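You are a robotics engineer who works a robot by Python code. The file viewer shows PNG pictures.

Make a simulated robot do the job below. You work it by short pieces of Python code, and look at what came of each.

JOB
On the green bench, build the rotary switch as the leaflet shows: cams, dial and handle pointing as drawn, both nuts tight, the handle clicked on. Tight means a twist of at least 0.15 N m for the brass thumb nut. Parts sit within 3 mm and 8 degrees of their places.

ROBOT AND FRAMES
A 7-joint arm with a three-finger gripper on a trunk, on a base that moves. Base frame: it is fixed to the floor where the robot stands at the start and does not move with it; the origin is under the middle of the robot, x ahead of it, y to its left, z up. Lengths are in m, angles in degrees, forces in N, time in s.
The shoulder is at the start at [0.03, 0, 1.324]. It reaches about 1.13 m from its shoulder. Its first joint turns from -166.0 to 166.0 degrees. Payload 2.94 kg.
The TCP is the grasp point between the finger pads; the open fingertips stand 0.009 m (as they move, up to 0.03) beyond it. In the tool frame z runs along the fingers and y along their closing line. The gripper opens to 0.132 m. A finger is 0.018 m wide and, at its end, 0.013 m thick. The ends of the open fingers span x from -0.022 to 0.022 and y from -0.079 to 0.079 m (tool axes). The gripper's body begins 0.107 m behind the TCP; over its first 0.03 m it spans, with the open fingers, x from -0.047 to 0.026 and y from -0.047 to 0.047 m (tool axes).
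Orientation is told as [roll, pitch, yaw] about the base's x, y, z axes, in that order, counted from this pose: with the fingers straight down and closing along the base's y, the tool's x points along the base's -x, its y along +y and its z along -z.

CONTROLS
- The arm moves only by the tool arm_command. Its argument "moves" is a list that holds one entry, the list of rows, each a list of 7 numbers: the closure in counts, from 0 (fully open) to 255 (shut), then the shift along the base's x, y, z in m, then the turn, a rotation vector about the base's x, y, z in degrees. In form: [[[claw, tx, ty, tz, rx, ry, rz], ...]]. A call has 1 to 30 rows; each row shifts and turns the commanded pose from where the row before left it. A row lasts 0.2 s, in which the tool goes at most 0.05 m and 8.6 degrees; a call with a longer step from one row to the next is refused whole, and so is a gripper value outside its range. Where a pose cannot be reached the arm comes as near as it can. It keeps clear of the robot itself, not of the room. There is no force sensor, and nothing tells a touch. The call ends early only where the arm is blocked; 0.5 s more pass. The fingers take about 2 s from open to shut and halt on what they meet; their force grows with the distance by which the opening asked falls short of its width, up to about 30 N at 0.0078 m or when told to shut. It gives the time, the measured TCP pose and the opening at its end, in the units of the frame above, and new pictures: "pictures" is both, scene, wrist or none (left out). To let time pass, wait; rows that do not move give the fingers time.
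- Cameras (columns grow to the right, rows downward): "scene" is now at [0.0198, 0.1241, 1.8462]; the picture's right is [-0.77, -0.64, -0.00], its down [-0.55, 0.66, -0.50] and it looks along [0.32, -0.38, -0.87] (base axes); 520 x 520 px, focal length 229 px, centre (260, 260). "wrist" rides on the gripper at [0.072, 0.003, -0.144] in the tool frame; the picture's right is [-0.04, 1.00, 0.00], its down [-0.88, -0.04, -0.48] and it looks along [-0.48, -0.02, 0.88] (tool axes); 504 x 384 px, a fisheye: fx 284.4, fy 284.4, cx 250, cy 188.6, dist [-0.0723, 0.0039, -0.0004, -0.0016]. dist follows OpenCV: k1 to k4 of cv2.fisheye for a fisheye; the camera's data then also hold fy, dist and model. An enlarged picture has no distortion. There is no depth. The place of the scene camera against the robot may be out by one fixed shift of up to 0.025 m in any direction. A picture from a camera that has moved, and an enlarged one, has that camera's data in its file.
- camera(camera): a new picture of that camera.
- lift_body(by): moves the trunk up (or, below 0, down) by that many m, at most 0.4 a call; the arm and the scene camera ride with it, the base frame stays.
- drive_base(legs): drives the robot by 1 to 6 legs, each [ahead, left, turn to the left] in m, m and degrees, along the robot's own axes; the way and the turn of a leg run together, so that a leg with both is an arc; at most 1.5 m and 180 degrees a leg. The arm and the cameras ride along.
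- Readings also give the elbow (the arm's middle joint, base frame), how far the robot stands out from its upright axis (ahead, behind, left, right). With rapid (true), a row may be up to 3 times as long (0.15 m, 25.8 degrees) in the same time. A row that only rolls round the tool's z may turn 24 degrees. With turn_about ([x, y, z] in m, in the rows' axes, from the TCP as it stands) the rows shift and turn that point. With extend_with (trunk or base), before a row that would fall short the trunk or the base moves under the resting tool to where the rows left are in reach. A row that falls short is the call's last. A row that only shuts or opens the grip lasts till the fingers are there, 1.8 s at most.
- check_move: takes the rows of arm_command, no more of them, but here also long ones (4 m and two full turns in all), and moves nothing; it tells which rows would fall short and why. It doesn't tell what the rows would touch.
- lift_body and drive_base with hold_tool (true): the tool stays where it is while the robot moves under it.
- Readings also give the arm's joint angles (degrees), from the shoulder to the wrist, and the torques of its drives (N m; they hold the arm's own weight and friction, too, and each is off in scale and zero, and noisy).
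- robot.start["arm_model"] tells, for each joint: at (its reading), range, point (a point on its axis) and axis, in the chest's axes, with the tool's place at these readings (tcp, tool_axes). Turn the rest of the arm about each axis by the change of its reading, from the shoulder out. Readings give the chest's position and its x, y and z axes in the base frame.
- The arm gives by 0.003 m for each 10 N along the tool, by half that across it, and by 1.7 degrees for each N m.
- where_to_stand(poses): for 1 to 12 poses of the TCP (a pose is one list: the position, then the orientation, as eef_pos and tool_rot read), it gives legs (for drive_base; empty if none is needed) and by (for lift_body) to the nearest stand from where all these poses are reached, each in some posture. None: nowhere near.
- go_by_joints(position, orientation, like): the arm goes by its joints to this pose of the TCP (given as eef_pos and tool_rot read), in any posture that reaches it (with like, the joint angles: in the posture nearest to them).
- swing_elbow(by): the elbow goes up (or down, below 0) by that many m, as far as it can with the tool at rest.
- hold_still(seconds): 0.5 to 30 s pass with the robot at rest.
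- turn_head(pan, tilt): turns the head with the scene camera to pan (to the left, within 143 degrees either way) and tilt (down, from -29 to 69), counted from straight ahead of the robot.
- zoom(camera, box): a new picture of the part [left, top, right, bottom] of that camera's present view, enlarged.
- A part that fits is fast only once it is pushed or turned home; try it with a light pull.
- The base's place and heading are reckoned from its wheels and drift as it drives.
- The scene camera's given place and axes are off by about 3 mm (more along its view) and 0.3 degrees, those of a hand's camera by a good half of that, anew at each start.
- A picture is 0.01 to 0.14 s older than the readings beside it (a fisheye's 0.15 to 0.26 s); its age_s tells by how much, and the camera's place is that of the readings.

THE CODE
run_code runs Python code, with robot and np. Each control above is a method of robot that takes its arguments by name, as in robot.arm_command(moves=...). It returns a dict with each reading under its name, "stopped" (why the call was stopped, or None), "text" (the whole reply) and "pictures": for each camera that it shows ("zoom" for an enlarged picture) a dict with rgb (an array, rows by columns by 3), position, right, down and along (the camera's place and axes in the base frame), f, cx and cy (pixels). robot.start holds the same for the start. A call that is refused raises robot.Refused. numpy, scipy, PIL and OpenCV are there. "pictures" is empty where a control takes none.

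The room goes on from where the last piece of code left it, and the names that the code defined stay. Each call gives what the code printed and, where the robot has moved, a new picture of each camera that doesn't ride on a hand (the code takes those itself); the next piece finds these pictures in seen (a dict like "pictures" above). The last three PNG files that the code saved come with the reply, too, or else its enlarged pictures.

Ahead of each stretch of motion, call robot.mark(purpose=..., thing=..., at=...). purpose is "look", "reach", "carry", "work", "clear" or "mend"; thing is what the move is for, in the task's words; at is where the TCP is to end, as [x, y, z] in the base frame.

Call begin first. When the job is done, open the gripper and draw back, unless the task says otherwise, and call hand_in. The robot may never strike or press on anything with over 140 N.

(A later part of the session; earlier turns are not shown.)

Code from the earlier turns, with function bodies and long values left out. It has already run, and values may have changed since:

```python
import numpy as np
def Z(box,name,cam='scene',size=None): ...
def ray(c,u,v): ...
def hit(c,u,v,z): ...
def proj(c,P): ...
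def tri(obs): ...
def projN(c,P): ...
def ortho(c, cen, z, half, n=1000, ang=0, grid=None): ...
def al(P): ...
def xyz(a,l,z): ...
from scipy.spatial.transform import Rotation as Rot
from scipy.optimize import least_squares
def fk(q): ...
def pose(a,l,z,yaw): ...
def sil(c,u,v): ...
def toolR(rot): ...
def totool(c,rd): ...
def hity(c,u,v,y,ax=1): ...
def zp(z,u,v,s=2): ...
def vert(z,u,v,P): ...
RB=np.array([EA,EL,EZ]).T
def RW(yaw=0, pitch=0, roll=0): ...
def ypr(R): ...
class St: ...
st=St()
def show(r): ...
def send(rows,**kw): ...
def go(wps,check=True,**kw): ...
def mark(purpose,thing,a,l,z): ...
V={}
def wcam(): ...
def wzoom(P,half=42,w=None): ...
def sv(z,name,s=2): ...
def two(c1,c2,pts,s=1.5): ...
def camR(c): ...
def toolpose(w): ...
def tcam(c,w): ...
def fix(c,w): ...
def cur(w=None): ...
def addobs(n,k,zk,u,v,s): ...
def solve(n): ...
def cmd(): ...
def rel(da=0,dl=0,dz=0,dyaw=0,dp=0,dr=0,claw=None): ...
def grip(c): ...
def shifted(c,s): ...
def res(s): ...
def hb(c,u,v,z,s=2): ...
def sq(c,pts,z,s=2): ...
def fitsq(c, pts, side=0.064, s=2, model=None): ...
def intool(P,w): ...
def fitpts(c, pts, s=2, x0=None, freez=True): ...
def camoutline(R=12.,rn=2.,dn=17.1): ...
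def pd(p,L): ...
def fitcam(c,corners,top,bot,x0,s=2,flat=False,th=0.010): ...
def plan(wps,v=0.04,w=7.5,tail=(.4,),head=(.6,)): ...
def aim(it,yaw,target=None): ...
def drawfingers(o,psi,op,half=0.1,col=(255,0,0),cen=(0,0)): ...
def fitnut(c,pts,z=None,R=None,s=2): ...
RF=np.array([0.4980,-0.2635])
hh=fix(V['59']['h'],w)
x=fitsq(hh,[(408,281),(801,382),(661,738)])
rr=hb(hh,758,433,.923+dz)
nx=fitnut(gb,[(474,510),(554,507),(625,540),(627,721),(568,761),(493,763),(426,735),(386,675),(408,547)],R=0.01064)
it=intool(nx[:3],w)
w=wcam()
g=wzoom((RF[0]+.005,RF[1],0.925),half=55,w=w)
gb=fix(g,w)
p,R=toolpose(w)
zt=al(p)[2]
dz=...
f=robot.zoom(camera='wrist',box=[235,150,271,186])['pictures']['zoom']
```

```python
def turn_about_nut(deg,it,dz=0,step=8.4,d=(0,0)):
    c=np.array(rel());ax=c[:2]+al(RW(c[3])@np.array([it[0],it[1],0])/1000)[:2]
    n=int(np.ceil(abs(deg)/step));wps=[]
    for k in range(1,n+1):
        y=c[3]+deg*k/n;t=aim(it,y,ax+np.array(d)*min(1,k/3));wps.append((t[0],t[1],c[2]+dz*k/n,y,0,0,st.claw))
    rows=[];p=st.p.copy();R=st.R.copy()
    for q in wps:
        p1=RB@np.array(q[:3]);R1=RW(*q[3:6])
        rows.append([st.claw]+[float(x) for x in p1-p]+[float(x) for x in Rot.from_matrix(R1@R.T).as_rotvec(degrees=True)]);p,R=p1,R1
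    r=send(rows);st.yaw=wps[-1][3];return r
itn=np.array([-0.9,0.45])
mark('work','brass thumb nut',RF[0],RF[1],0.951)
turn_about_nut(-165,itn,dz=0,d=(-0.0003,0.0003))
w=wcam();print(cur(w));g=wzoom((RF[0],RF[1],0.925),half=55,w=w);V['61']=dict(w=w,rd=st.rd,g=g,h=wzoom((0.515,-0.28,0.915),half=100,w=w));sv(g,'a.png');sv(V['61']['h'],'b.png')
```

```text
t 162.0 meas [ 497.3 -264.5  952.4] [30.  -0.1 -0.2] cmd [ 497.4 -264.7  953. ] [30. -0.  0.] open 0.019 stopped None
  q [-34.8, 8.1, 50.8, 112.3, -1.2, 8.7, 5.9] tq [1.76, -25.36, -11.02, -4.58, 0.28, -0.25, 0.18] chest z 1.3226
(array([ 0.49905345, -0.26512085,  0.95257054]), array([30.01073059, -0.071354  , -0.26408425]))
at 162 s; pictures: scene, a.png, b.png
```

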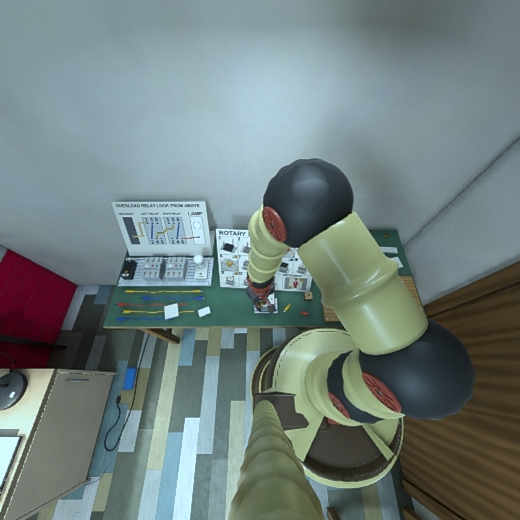

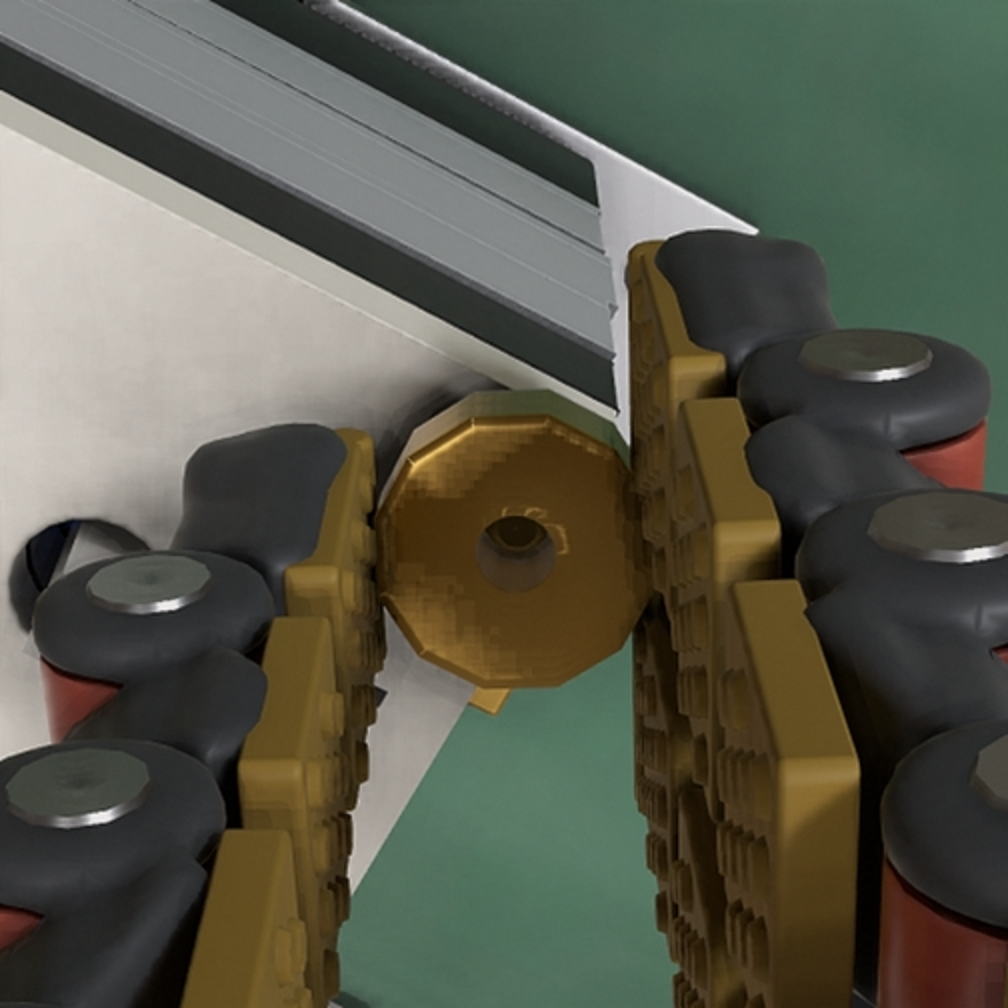

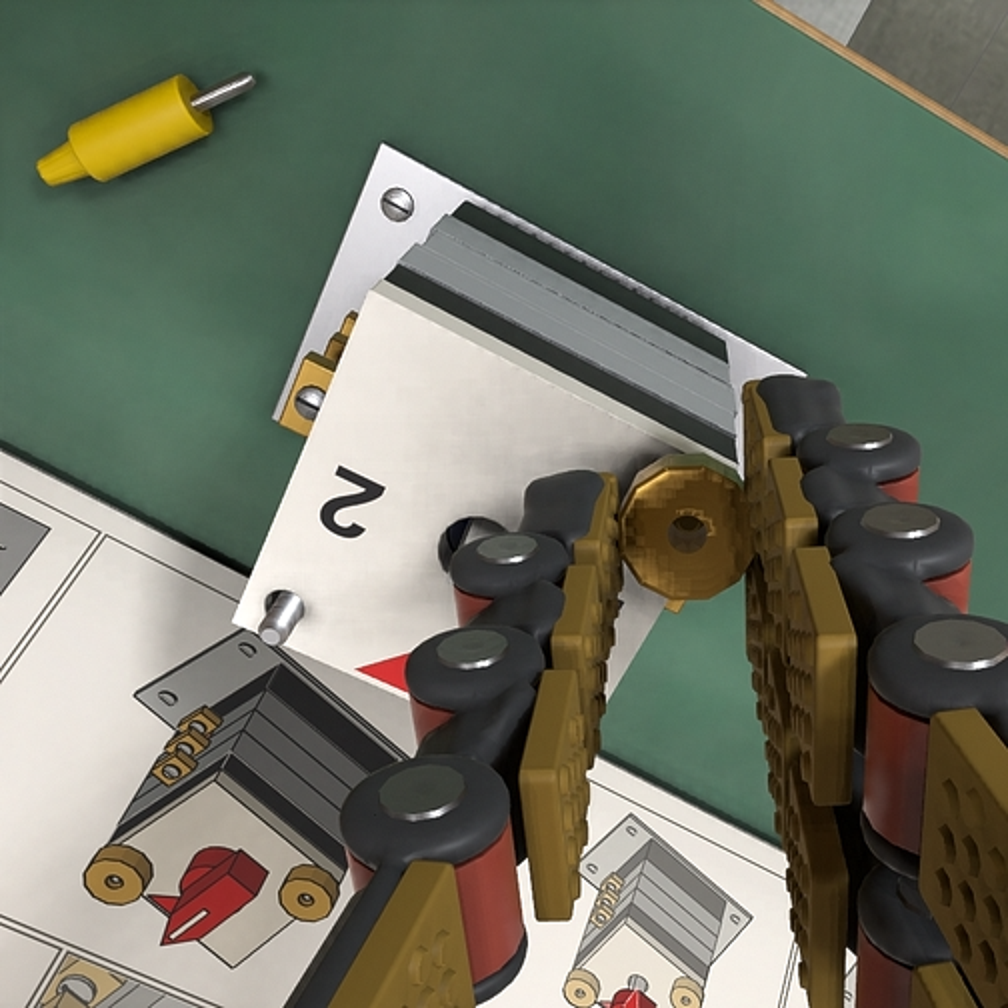

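```python
def nut6(c,top,bot,x0,s=2,R=0.01064,th=0.0087):
    U=lambda L:np.array([zp(c,u,v_,s)[1:] for u,v_ in L]).reshape(-1,2);ut,ub=U(top),U(bot)
    t=np.radians(np.arange(12)*30);M=np.c_[R*np.cos(t),R*np.sin(t)]
    def mp(x,z):
        Rm=Rot.from_rotvec([x[4],x[5],0],degrees=True).as_matrix()@Rot.from_euler('z',x[3],degrees=True).as_matrix()
        return projN(c,(np.c_[M,np.full(12,z)]@Rm.T+x[:3]/1000)@RB.T)
    def rs(x):
        T,B=mp(x,0),mp(x,-th)
        return np.r_[np.ravel([T[np.argmin(np.linalg.norm(T-u,axis=1))]-u for u in ut]),np.ravel([B[np.argmin(np.linalg.norm(B-u,axis=1))]-u for u in ub])]
    best=min((least_squares(rs,np.r_[x0,a,0,0]) for a in (0,10,20)),key=lambda o:o.cost);x=best.x
    nrm=Rot.from_rotvec([x[4],x[5],0],degrees=True).apply([0,0,1])
    print('nut top',x[:3].round(2),'ang',round(x[3]%30,1),'axis lean (a,l) deg',np.degrees(nrm[:2]).round(1),'bottom',(x[:3]-nrm*th*1000).round(2),'rms',np.sqrt((best.fun**2).mean()).round(2));return x,nrm
gb=fix(g,w);hh=fix(V['61']['h'],w)
nut6(gb,[(472,417),(551,415),(406,455),(619,647),(560,686),(485,688),(418,657),(378,592)],[(475,391),(552,390)],[499,-265,929])
nut6(fix(V['60']['g'],V['60']['w']),[(480,489),(556,487),(414,523),(626,705),(567,745),(497,748),(432,717)],[(478,449),(553,447)],[498,-264,931])
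print('rear rod',hb(hh,271,635,.923),'->front',hb(hh,271,635,.923)[:2]+[-50,50.3],'dial corners',hb(hh,369,291,.9133),hb(hh,232,622,.9133))
f=robot.zoom(camera='wrist',box=[235,150,271,186])['pictures']['zoom'];sv(f,'a.png')
z=robot.zoom(camera='scene',box=[243,281,287,325])['pictures']['zoom'];sv(z,'c.png')
```

```text
nut top [ 499.17 -264.36  931.07] ang 15.1 axis lean (a,l) deg [-6.4 -5.2] bottom [ 500.14 -263.58  922.46] rms 0.73
nut top [ 497.86 -263.89  932.45] ang 0.5 axis lean (a,l) deg [1.9 0.3] bottom [ 497.58 -263.93  923.76] rms 0.99
rear rod [ 549.7 -314.5  923. ] ->front [ 499.7 -264.2] dial corners [ 493.2 -321.2  913.3] [ 556.7 -322.1  913.3]
at 162 s; pictures: a.png, c.png
```

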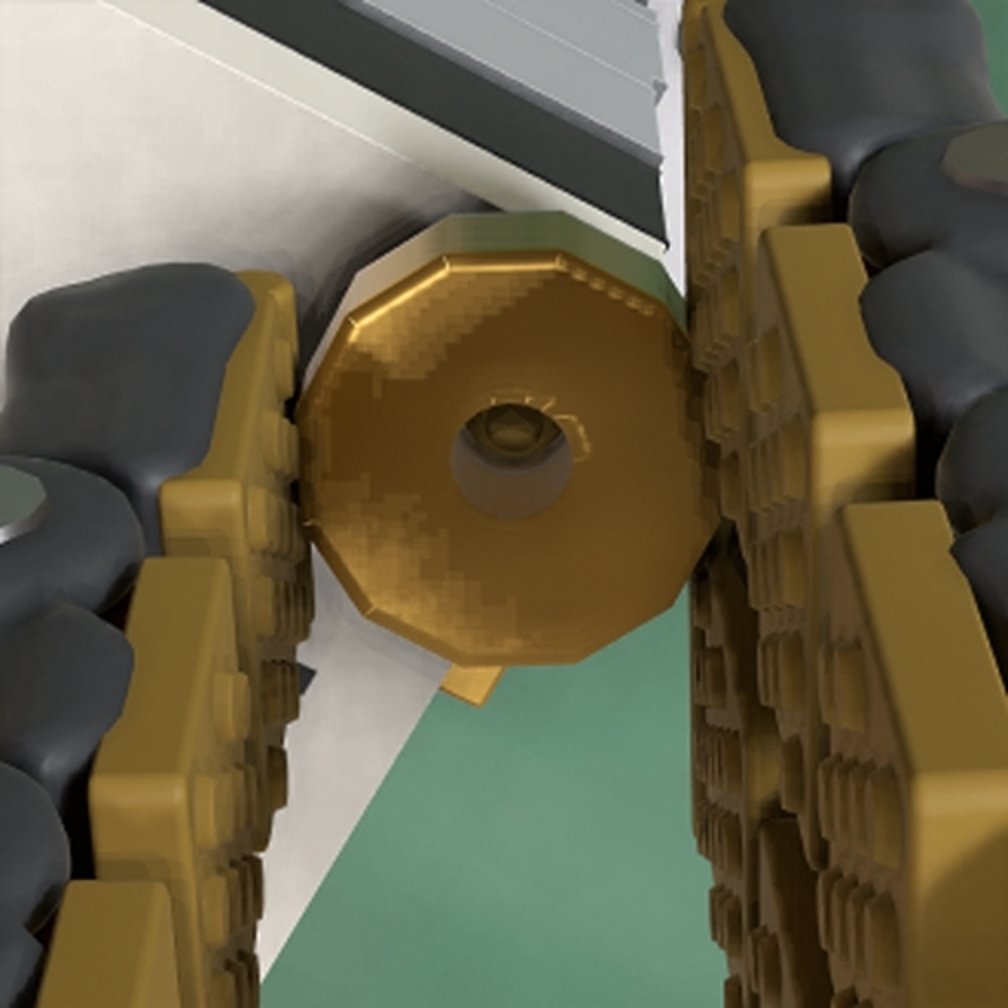

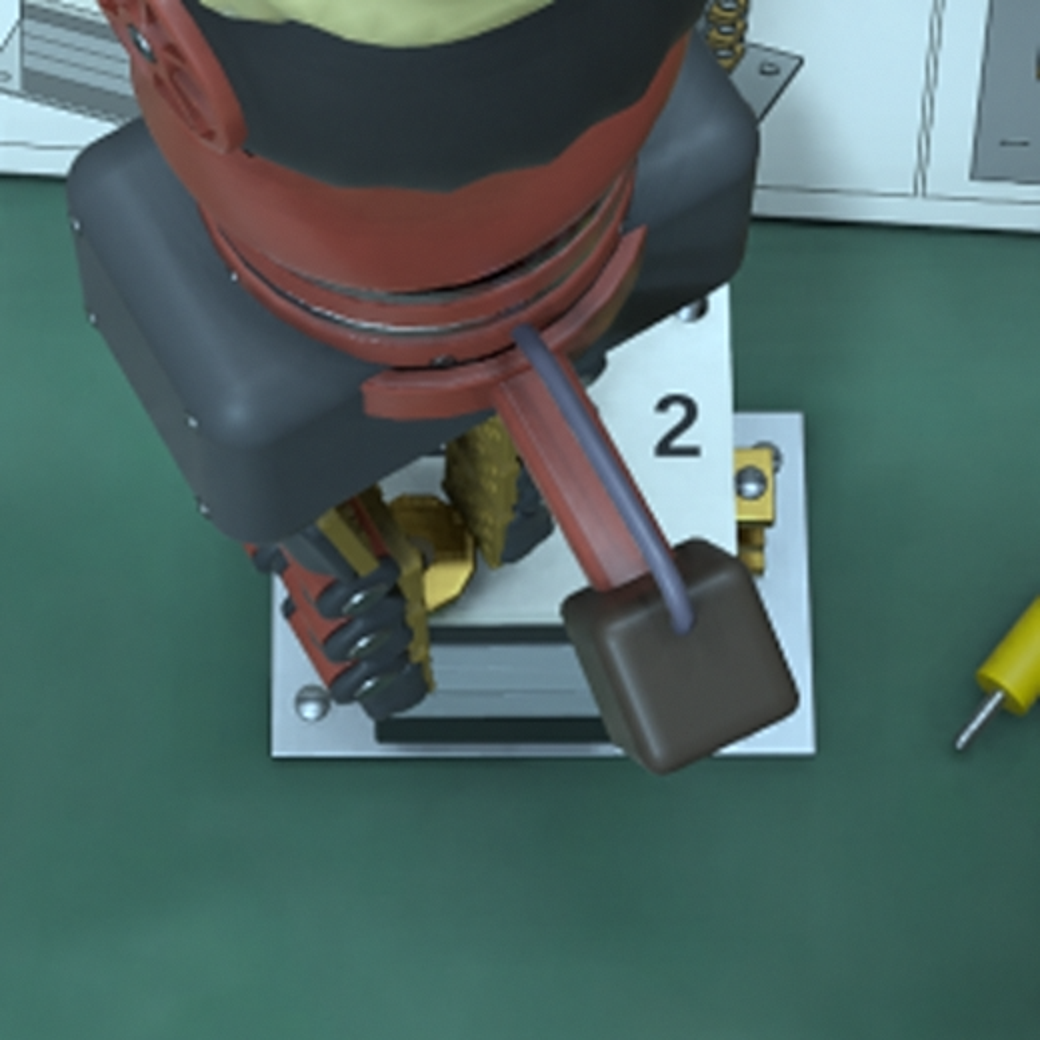

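```python
go([rel(0.0005,0.0003,0.003)],v=0.0015,tail=(.5,.2))
w=wcam();print(cur(w));g=wzoom((RF[0],RF[1],0.925),half=55,w=w);V['62']=dict(w=w,rd=st.rd,g=g);sv(g,'a.png')
f=robot.zoom(camera='wrist',box=[235,150,271,186])['pictures']['zoom'];sv(f,'b.png')
```

```text
t 162.9 meas [ 498.4 -264.7  954.5] [30.1 -0.1 -0.2] cmd [ 497.9 -264.4  956. ] [30. -0.  0.] open 0.019 stopped None
  q [-34.7, 7.9, 50.6, 112.3, -0.9, 9.1, 5.3] tq [0.99, -26.13, -11.8, -4.59, 0.23, -0.26, 0.12] chest z 1.3226
(array([ 0.49901457, -0.2650331 ,  0.95563215]), array([30.10501204, -0.17364287, -0.14141151]))
at 163 s; pictures: scene, a.png, b.png
```

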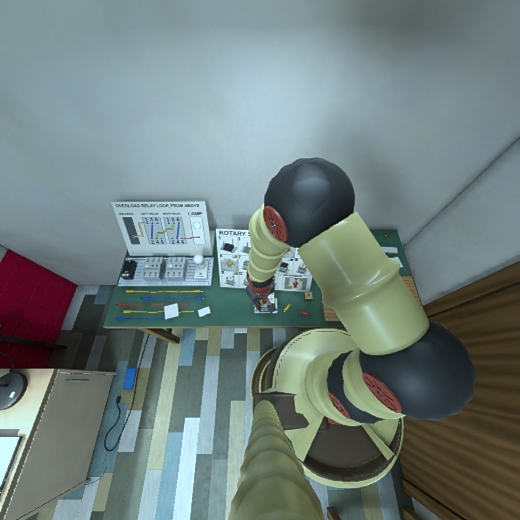

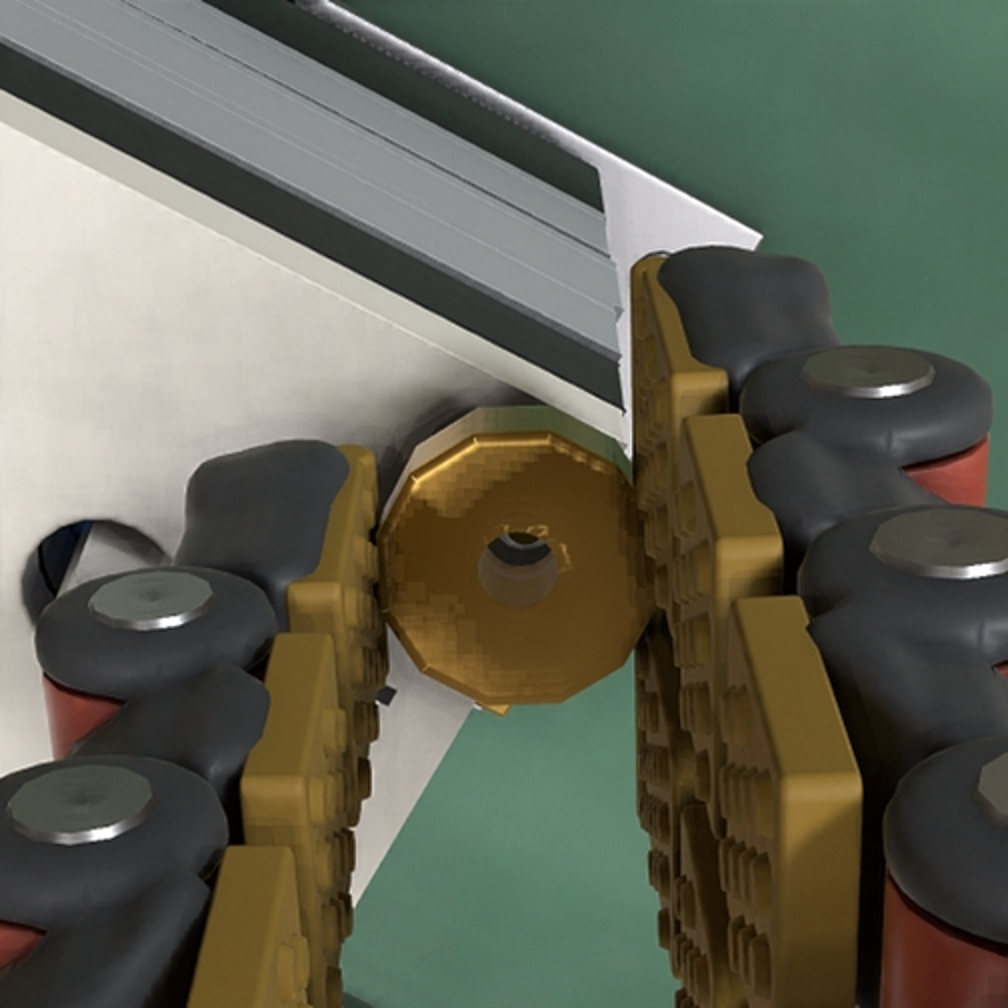

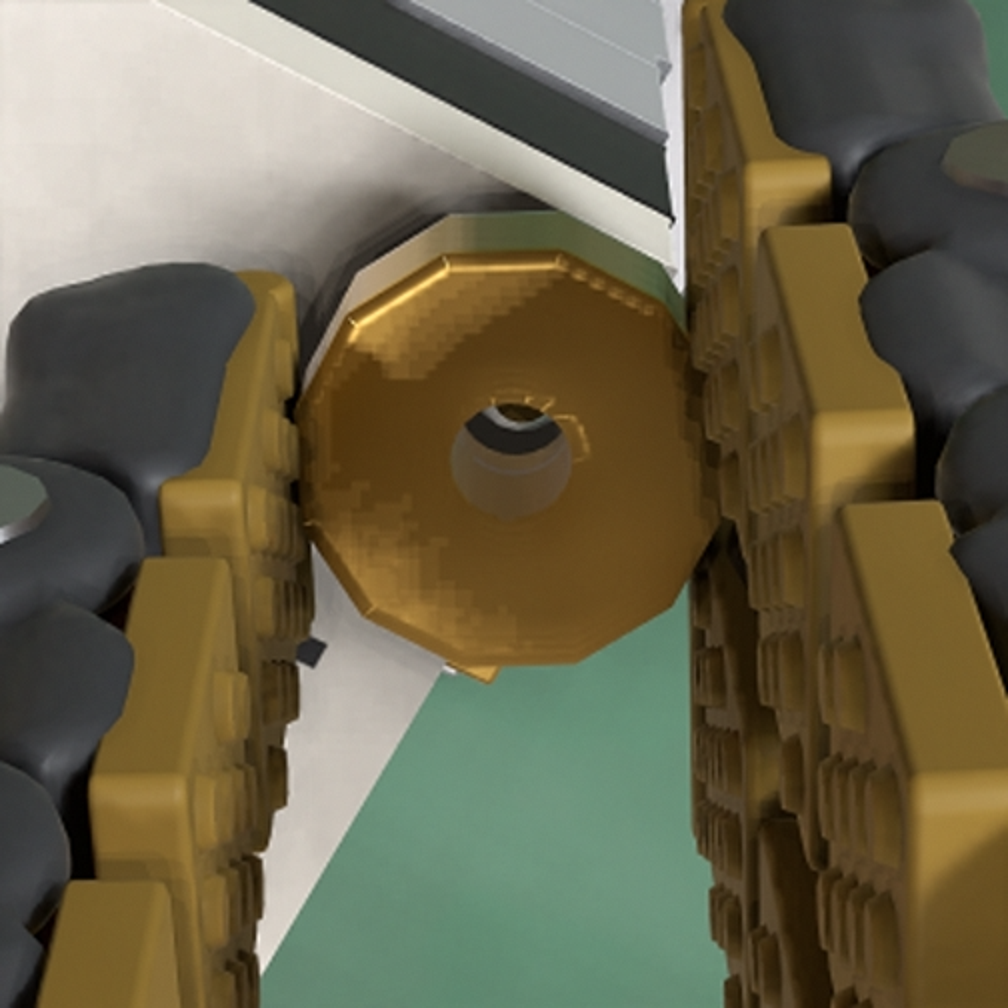

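```python
hh=fix(wzoom((0.515,-0.28,0.915),half=100,w=w),w);V['62']['h']=hh;sv(hh,'a.png')
for k in ('59','60','61','62'):
    p,e=cur(V[k]['w']);print(k,(p*1000).round(1),e.round(2),V[k]['rd']['joint torques'])
t=tcam(fix(f,w),w)
for zz in (.032,.033,.034): print(zz,'tip far edge',(hity(*zp(t,520,421),zz,2)*1000).round(2))
for zz in (.0195,.021): print(zz,'hole top',(hity(*zp(t,512,462),zz,2)*1000).round(2),'hole dia',np.linalg.norm(hity(*zp(t,452,462),zz,2)-hity(*zp(t,572,462),zz,2))*1000)
# leaflet's nut drawings, from earlier close wrist pictures
z1=wzoom((0.66,-0.13,0.90),half=42,w=w);sv(z1,'b.png')
```

```text
59 [ 498.5 -262.9  959.2] [-1.651e+02  1.800e-01  3.000e-02] [0.85, -27.7, -11.76, -4.4, 0.26, -0.29, 0.07]
60 [ 498.5 -263.1  955. ] [-165.1     0.19   -0.  ] [1.37, -23.71, -10.57, -5.01, 0.28, -0.33, 0.2]
61 [ 499.1 -265.1  952.6] [30.01 -0.07 -0.26] [1.76, -25.36, -11.02, -4.58, 0.28, -0.25, 0.18]
62 [ 499.  -265.   955.6] [30.11 -0.17 -0.14] [0.99, -26.13, -11.8, -4.59, 0.23, -0.26, 0.12]
0.032 tip far edge [-2.94  1.17 32.  ]
0.033 tip far edge [-3.37  1.17 33.  ]
0.034 tip far edge [-3.79  1.17 34.  ]
0.0195 hole top [ 0.27  0.74 19.5 ] hole dia 5.703136270834916
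0.021 hole top [-0.38  0.73 21.  ] hole dia 5.755185369918689
at 163 s; pictures: a.png, b.png
```

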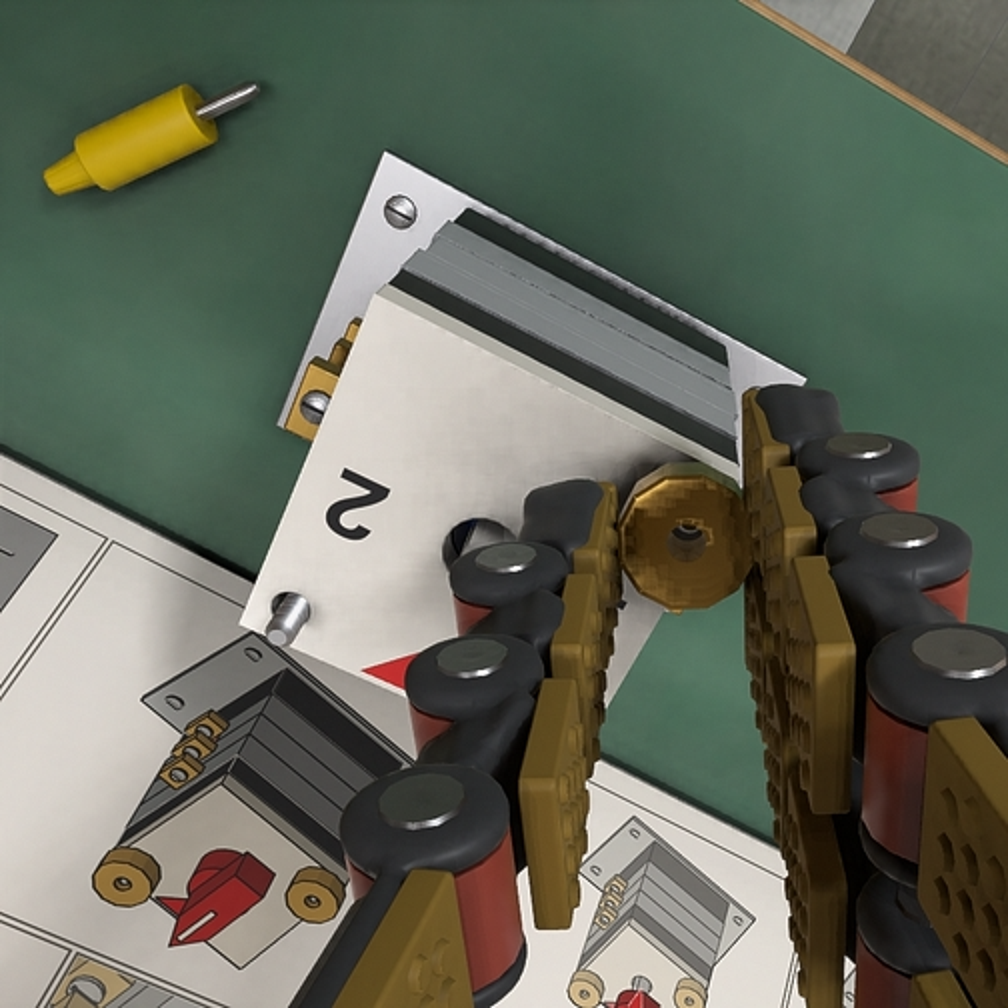

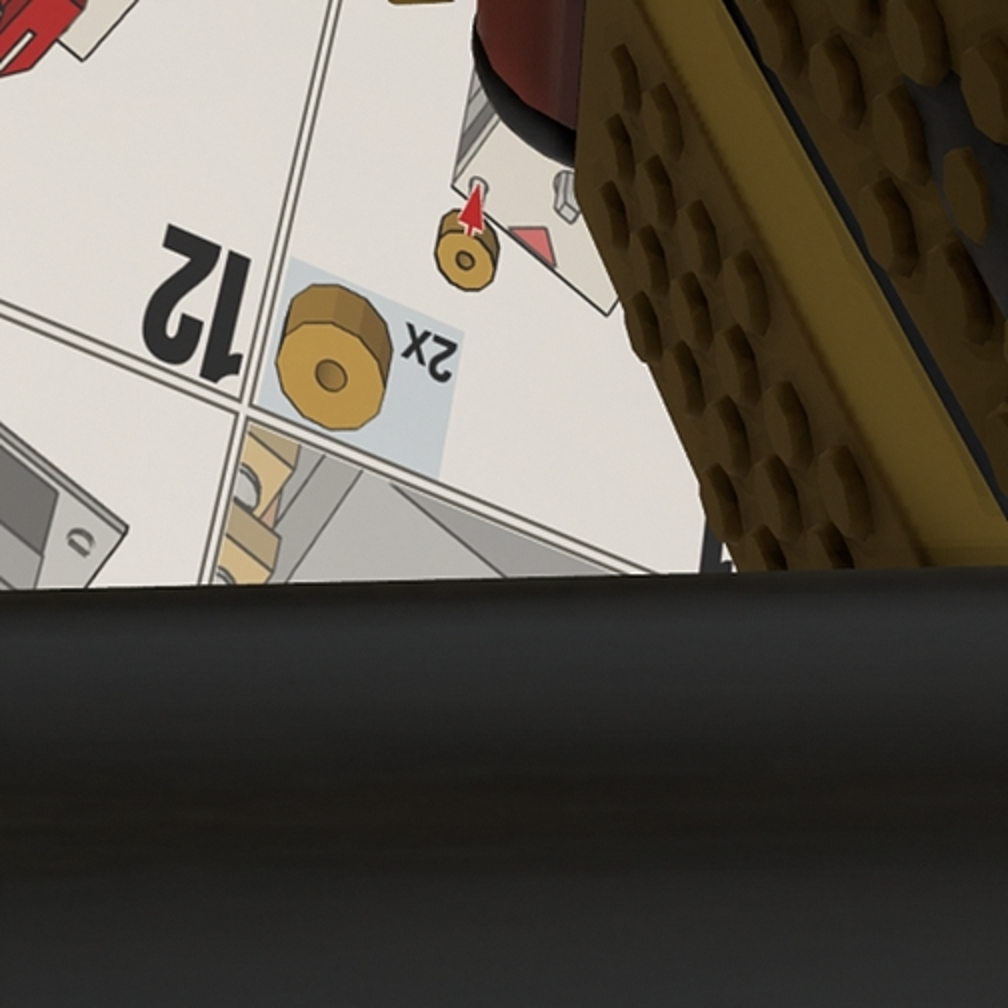

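```python
mark('mend','brass thumb nut',RF[0],RF[1],0.952)
go([rel(0.0001,0.0005,-0.0035),rel(0.0015,0.0013,-0.0037)],v=0.0012,tail=(.5,.2))
w=wcam();print(cur(w));f=robot.zoom(camera='wrist',box=[235,150,271,186])['pictures']['zoom'];V['63']=dict(w=w,rd=st.rd,f=f,h=wzoom((0.515,-0.28,0.915),half=100,w=w));sv(f,'b.png')
```

```text
t 164.8 meas [ 498.1 -263.6  951.3] [30.2 -0.3 -0.2] cmd [ 499.4 -263.1  952.3] [30. -0.  0.] open 0.019 stopped None
  q [-34.8, 7.6, 52.1, 110.9, -1.0, 9.6, 5.6] tq [0.88, -27.53, -12.81, -7.51, 0.23, -0.81, 0.13] chest z 1.3227
(array([ 0.4985898 , -0.26518642,  0.95110799]), array([30.11531515, -0.43232752, -0.14444545]))
at 165 s; pictures: scene, b.png
```

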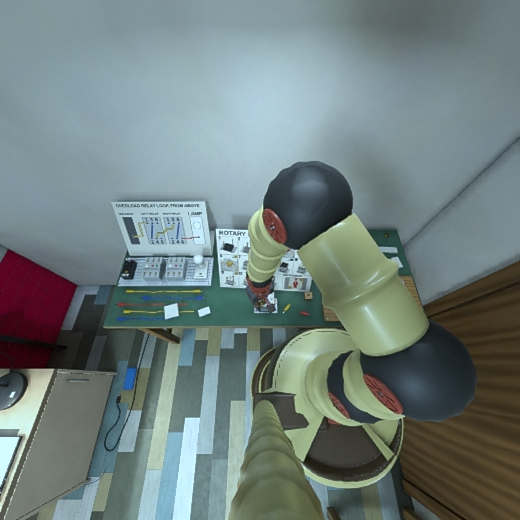

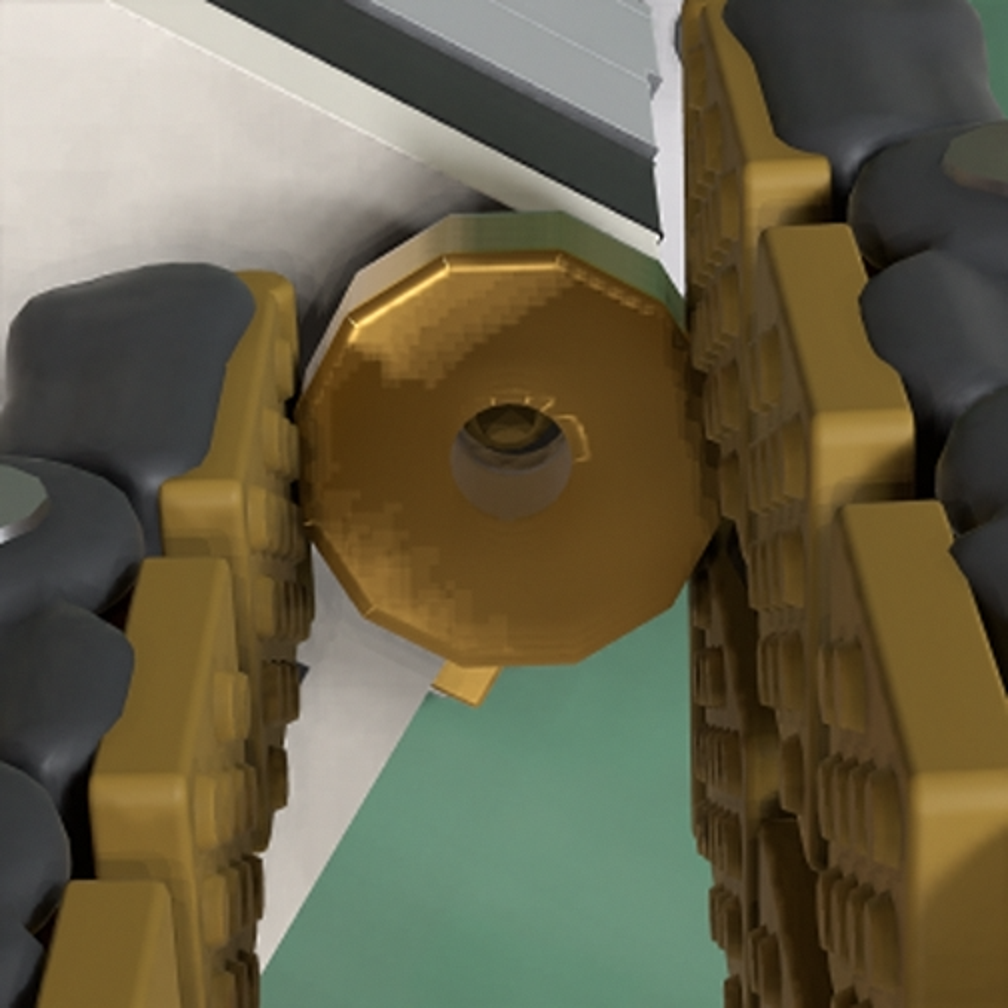

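```python
go([rel(0.0006,0.0003,-0.0025)],v=0.0012,tail=(.5,.2))
w=wcam();print(cur(w));f=robot.zoom(camera='wrist',box=[235,150,271,186])['pictures']['zoom'];V['64']=dict(w=w,rd=st.rd,f=f,h=wzoom((0.515,-0.28,0.915),half=100,w=w));sv(f,'b.png')
```

```text
t 165.7 meas [ 499.8 -264.4  947.8] [30.2 -0.3 -0.2] cmd [ 500.  -262.8  949.8] [30. -0.  0.] open 0.019 stopped None
  q [-34.7, 8.0, 52.2, 110.6, -0.9, 9.4, 5.4] tq [0.99, -28.98, -12.56, -8.34, 0.31, -0.94, -0.02] chest z 1.3227
(array([ 0.49986049, -0.26360108,  0.94929998]), array([30.10735549, -0.44185288, -0.1964826 ]))
at 166 s; pictures: scene, b.png
```

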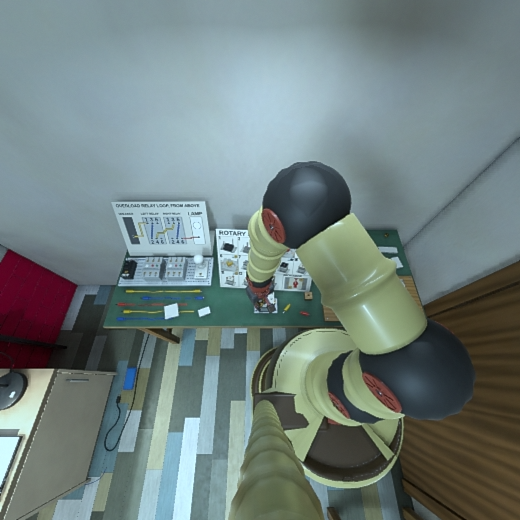

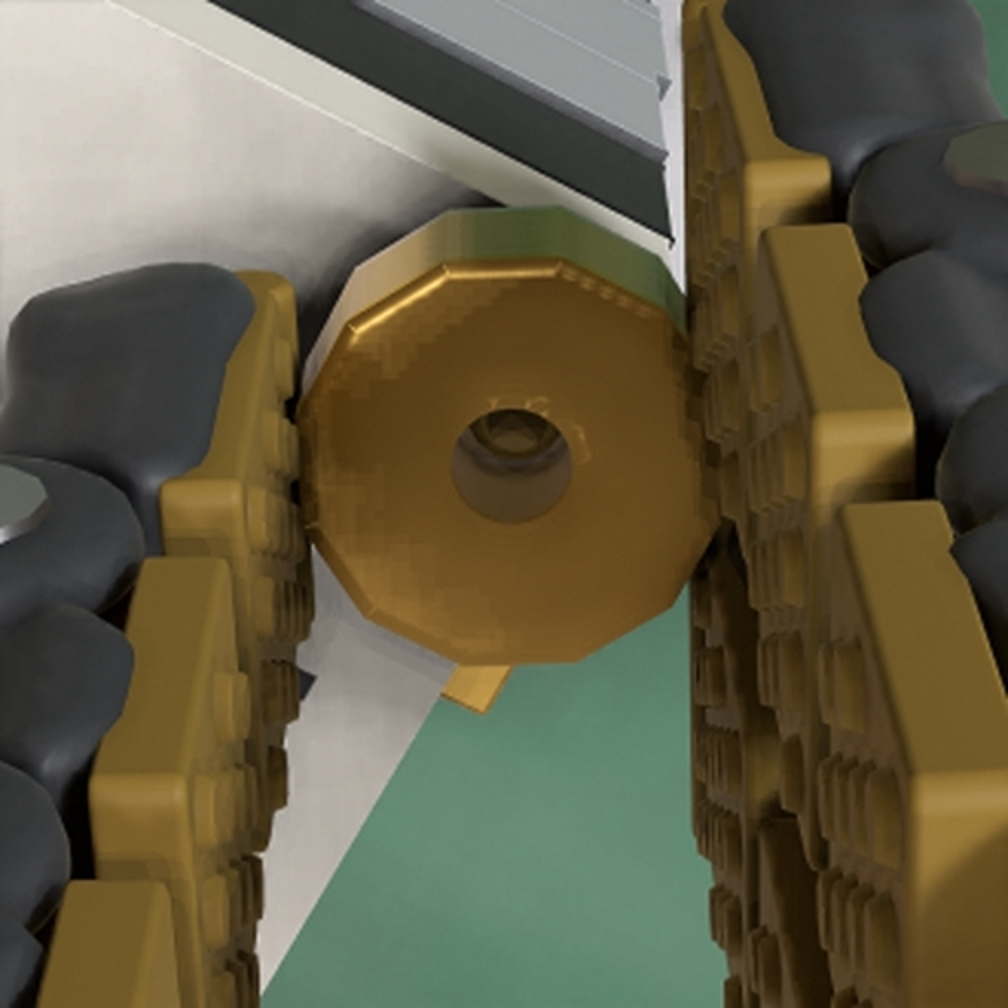

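```python
go([rel(-0.0005,-0.0003,-0.002)],v=0.0012,tail=(.5,.2))
w=wcam();print(cur(w));f=robot.zoom(camera='wrist',box=[235,150,271,186])['pictures']['zoom'];V['65']=dict(w=w,rd=st.rd,f=f,h=wzoom((0.515,-0.28,0.915),half=100,w=w));sv(f,'b.png')
```

```text
t 166.6 meas [ 500.3 -263.4  948.9] [30.1 -0.3 -0.1] cmd [ 499.5 -263.1  947.8] [30. -0.  0.] open 0.019 stopped None
  q [-34.6, 8.1, 52.3, 110.5, -0.4, 9.2, 4.8] tq [1.58, -26.13, -13.22, -8.47, 0.1, -0.92, 0.09] chest z 1.3219
(array([ 0.50095144, -0.26322375,  0.94807987]), array([30.16532993, -0.29568801, -0.15673106]))
at 167 s; pictures: scene, b.png
```

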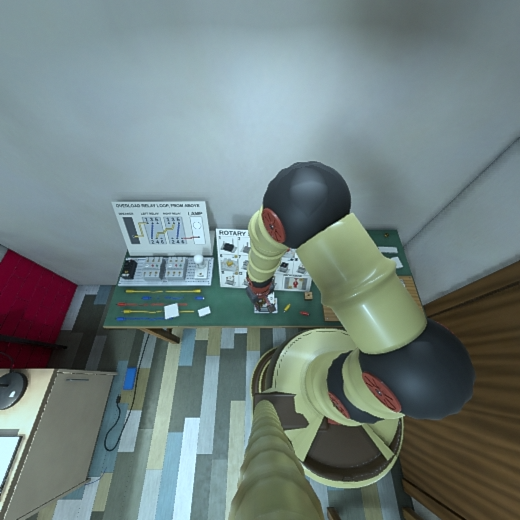

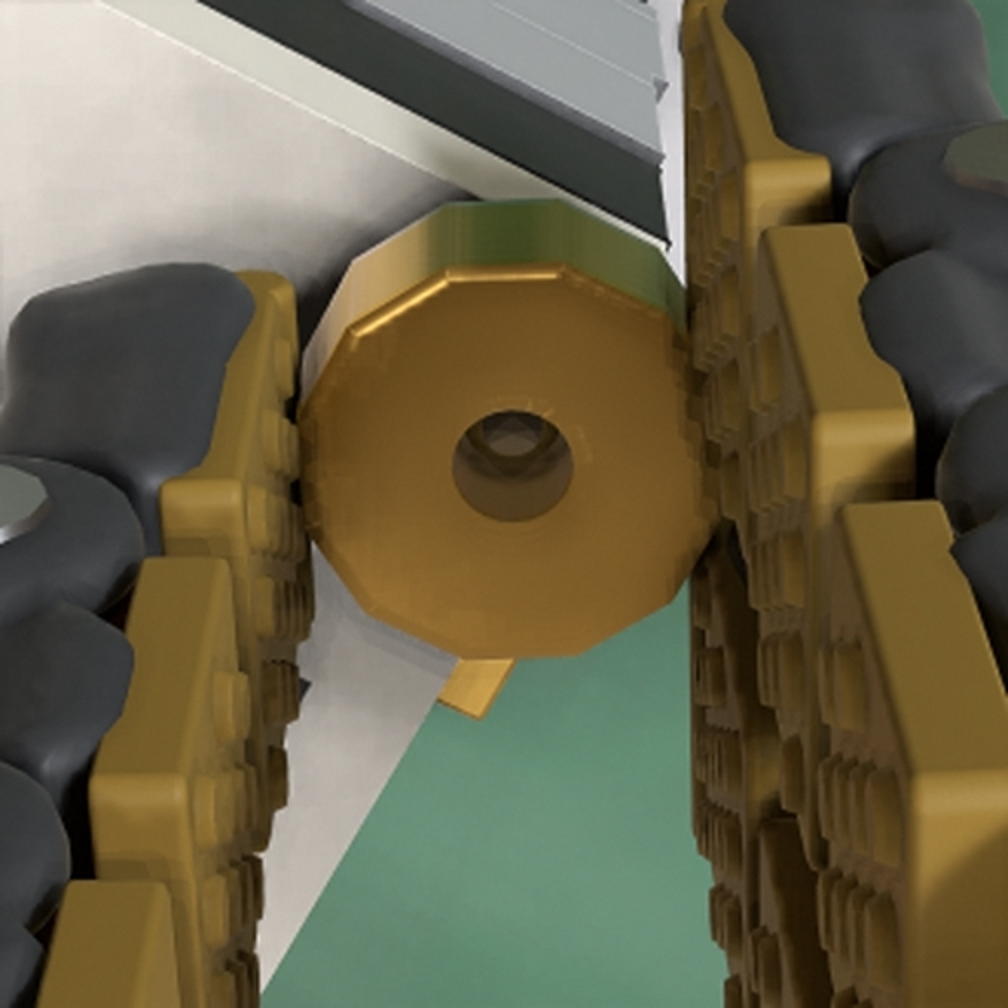

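```python
def roll(deg,step=24,claw=None,pre=[],post=[],first=None):
    n=int(np.ceil(abs(deg)/step-1e-6));cl=st.claw if claw is None else claw
    return [[cl,0,0,0,0,0,float(deg/n)] for _ in range(n)]
def rollgo(rows):
    r=send(rows);st.yaw+=sum(x[6] for x in rows);return r
def shift(da=0,dl=0,dz=0,claw=None,dyaw=0):
    d=xyz(da,dl,dz);return [st.claw if claw is None else claw,float(d[0]),float(d[1]),float(d[2]),0,0,float(dyaw)]
mark('work','brass thumb nut',RF[0],RF[1],0.947)
rollgo([shift(-0.001,-0.0005,-0.0008,dyaw=-7)]+roll(-98,step=20))
w=wcam();print(cur(w));f=robot.zoom(camera='wrist',box=[235,150,271,186])['pictures']['zoom'];V['66']=dict(w=w,rd=st.rd,f=f,h=wzoom((0.515,-0.28,0.915),half=100,w=w));sv(f,'b.png');sv(V['66']['h'],'a.png')
```

```text
t 168.5 meas [ 497.7 -264.2  947.8] [-75.1  -0.   -0.1] cmd [ 498.5 -263.6  947. ] [-75.  -0.   0.] open 0.019 stopped None
  q [-34.5, 7.3, 52.6, 110.9, 1.3, 9.2, 108.3] tq [2.38, -27.34, -12.82, -6.88, 0.42, -1.02, -0.19] chest z 1.3204
(array([ 0.49695428, -0.26493714,  0.94692958]), array([-75.11836437,  -0.09838682,  -0.17541541]))
at 168 s; pictures: scene, b.png, a.png
```

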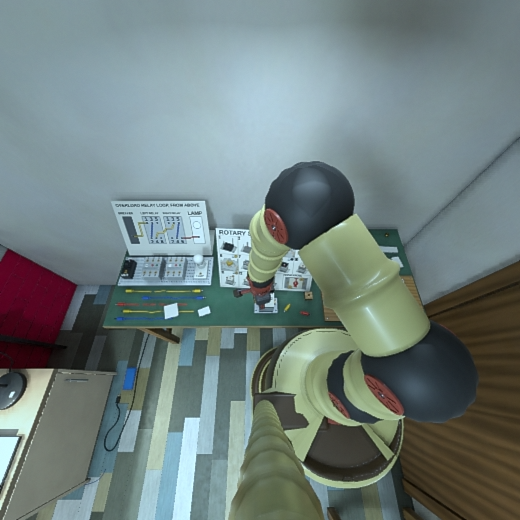

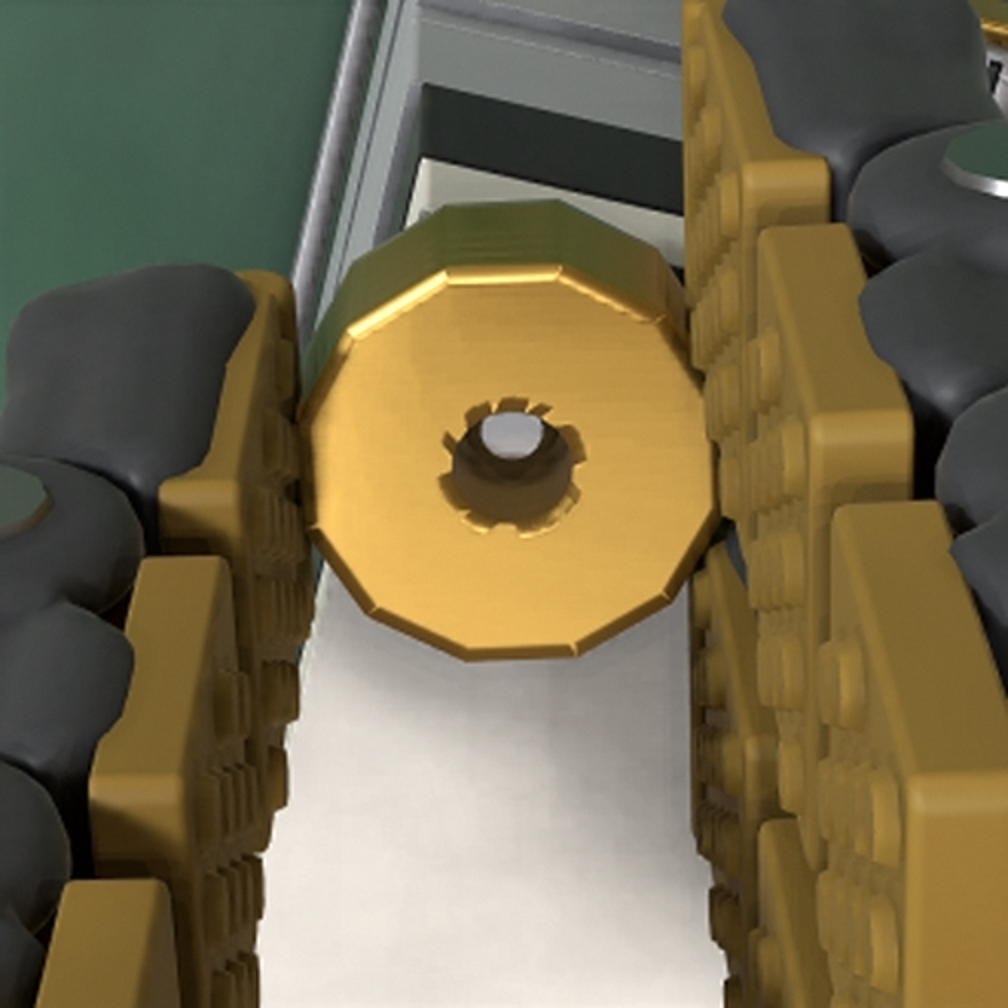

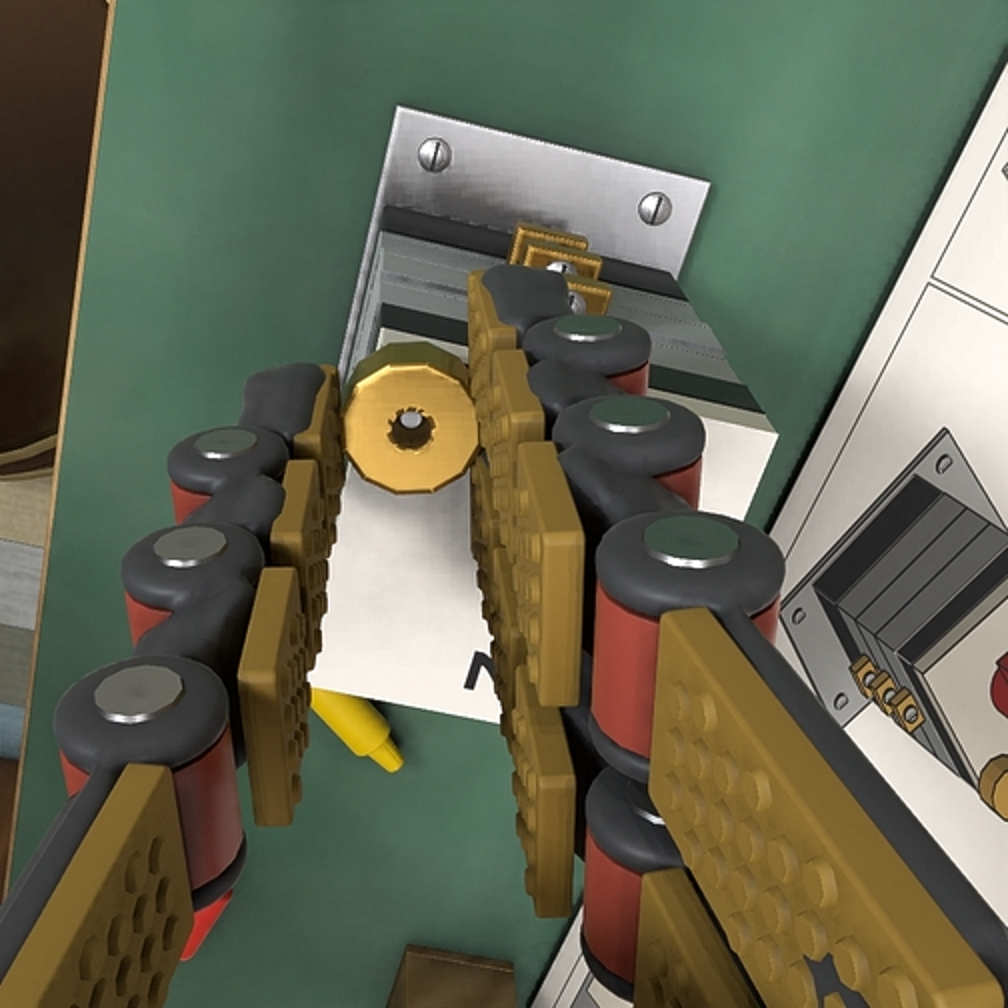

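```python
def fpic(key,name='b.png'):
    w=wcam();f=robot.zoom(camera='wrist',box=[235,150,271,186])['pictures']['zoom'];V[key]=dict(w=w,rd=st.rd,f=f);print(cur(w)[0]*1000,cur(w)[1])
    if name: sv(f,name)
    return f
rows=[[203,0,0,0,0,0,0]]+[shift(-0.0004,-0.0002,0,claw=203,dyaw=8)]+roll(232,claw=203)+[[225,0,0,0,0,0,0]]+[shift(0,0,-0.0008,claw=225,dyaw=-8)]+roll(-232,claw=225)
rollgo(rows);fpic('67');
```

```text
t 175.1 meas [ 497.7 -264.4  945.8] [-75.2  -0.   -0.2] cmd [ 498.1 -263.8  946.2] [-75.  -0.   0.] open 0.0197 stopped None
  q [-34.4, 8.4, 51.6, 111.3, 1.3, 8.7, 108.3] tq [2.82, -26.64, -11.31, -4.26, 0.01, -0.59, 0.1] chest z 1.3199
[ 497.62974739 -264.38148916  946.53241166] [-7.51235092e+01 -2.25577384e-02 -2.65813169e-01]
at 175 s; pictures: scene, b.png
```

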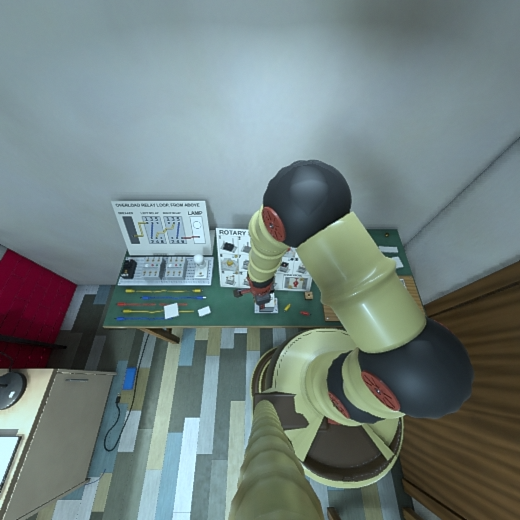

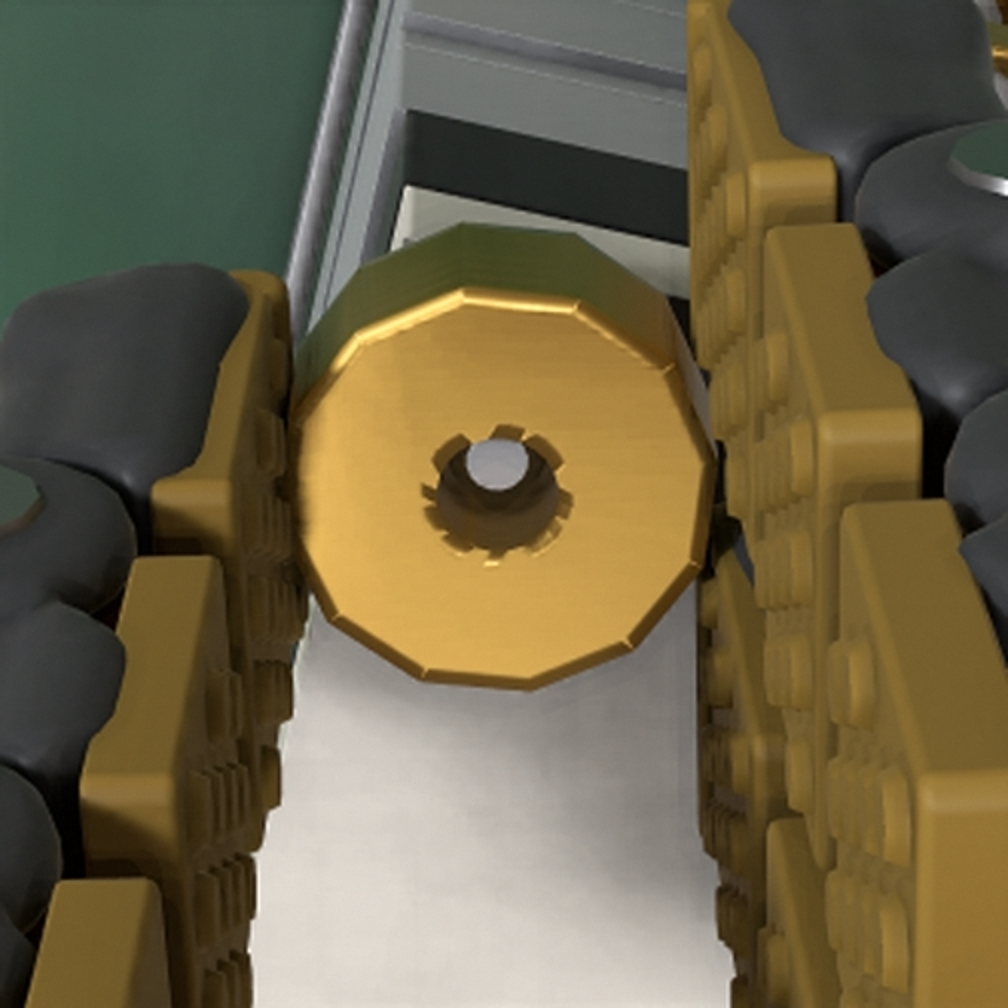

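```python
send([[203,0,0,0,0,0,0]]);fa=fpic('68',None)
rollgo(roll(240,claw=203));fb=fpic('69',None)
sv(np.hstack([fa['rgb'],fb['rgb']]),'a.png',2)
```

```text
t 176.0 meas [ 500.1 -265.1  944.6] [-75.3  -0.   -0.3] cmd [ 498.1 -263.8  946.2] [-75.  -0.   0.] open 0.0268 stopped None
  q [-34.5, 8.5, 51.6, 111.2, 0.9, 8.7, 108.7] tq [1.48, -27.73, -11.95, -4.07, 0.15, -0.36, 0.14] chest z 1.3194
[ 498.37380841 -265.12687222  945.14353483] [-7.53352821e+01 -1.23709934e-02 -2.43046081e-01]
t 178.4 meas [ 499.2 -263.9  947.2] [165.4  -0.3   0.2] cmd [ 498.1 -263.8  946.2] [165.  -0.   0.] open 0.0268 stopped None
  q [-34.9, 10.0, 49.0, 113.2, -1.7, 7.6, -128.9] tq [1.59, -27.26, -11.19, -3.97, 0.33, -0.2, 0.09] chest z 1.3194
[ 498.3892493  -263.85569644  946.69647163] [165.40317429  -0.1817948    0.25278963]
at 178 s; pictures: scene
```

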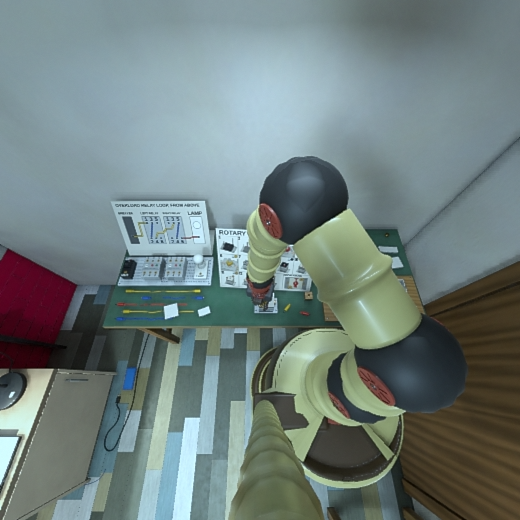

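```python
sv(fa,'a.png');sv(fb,'b.png')
```

```text
at 178 s; pictures: a.png, b.png
```

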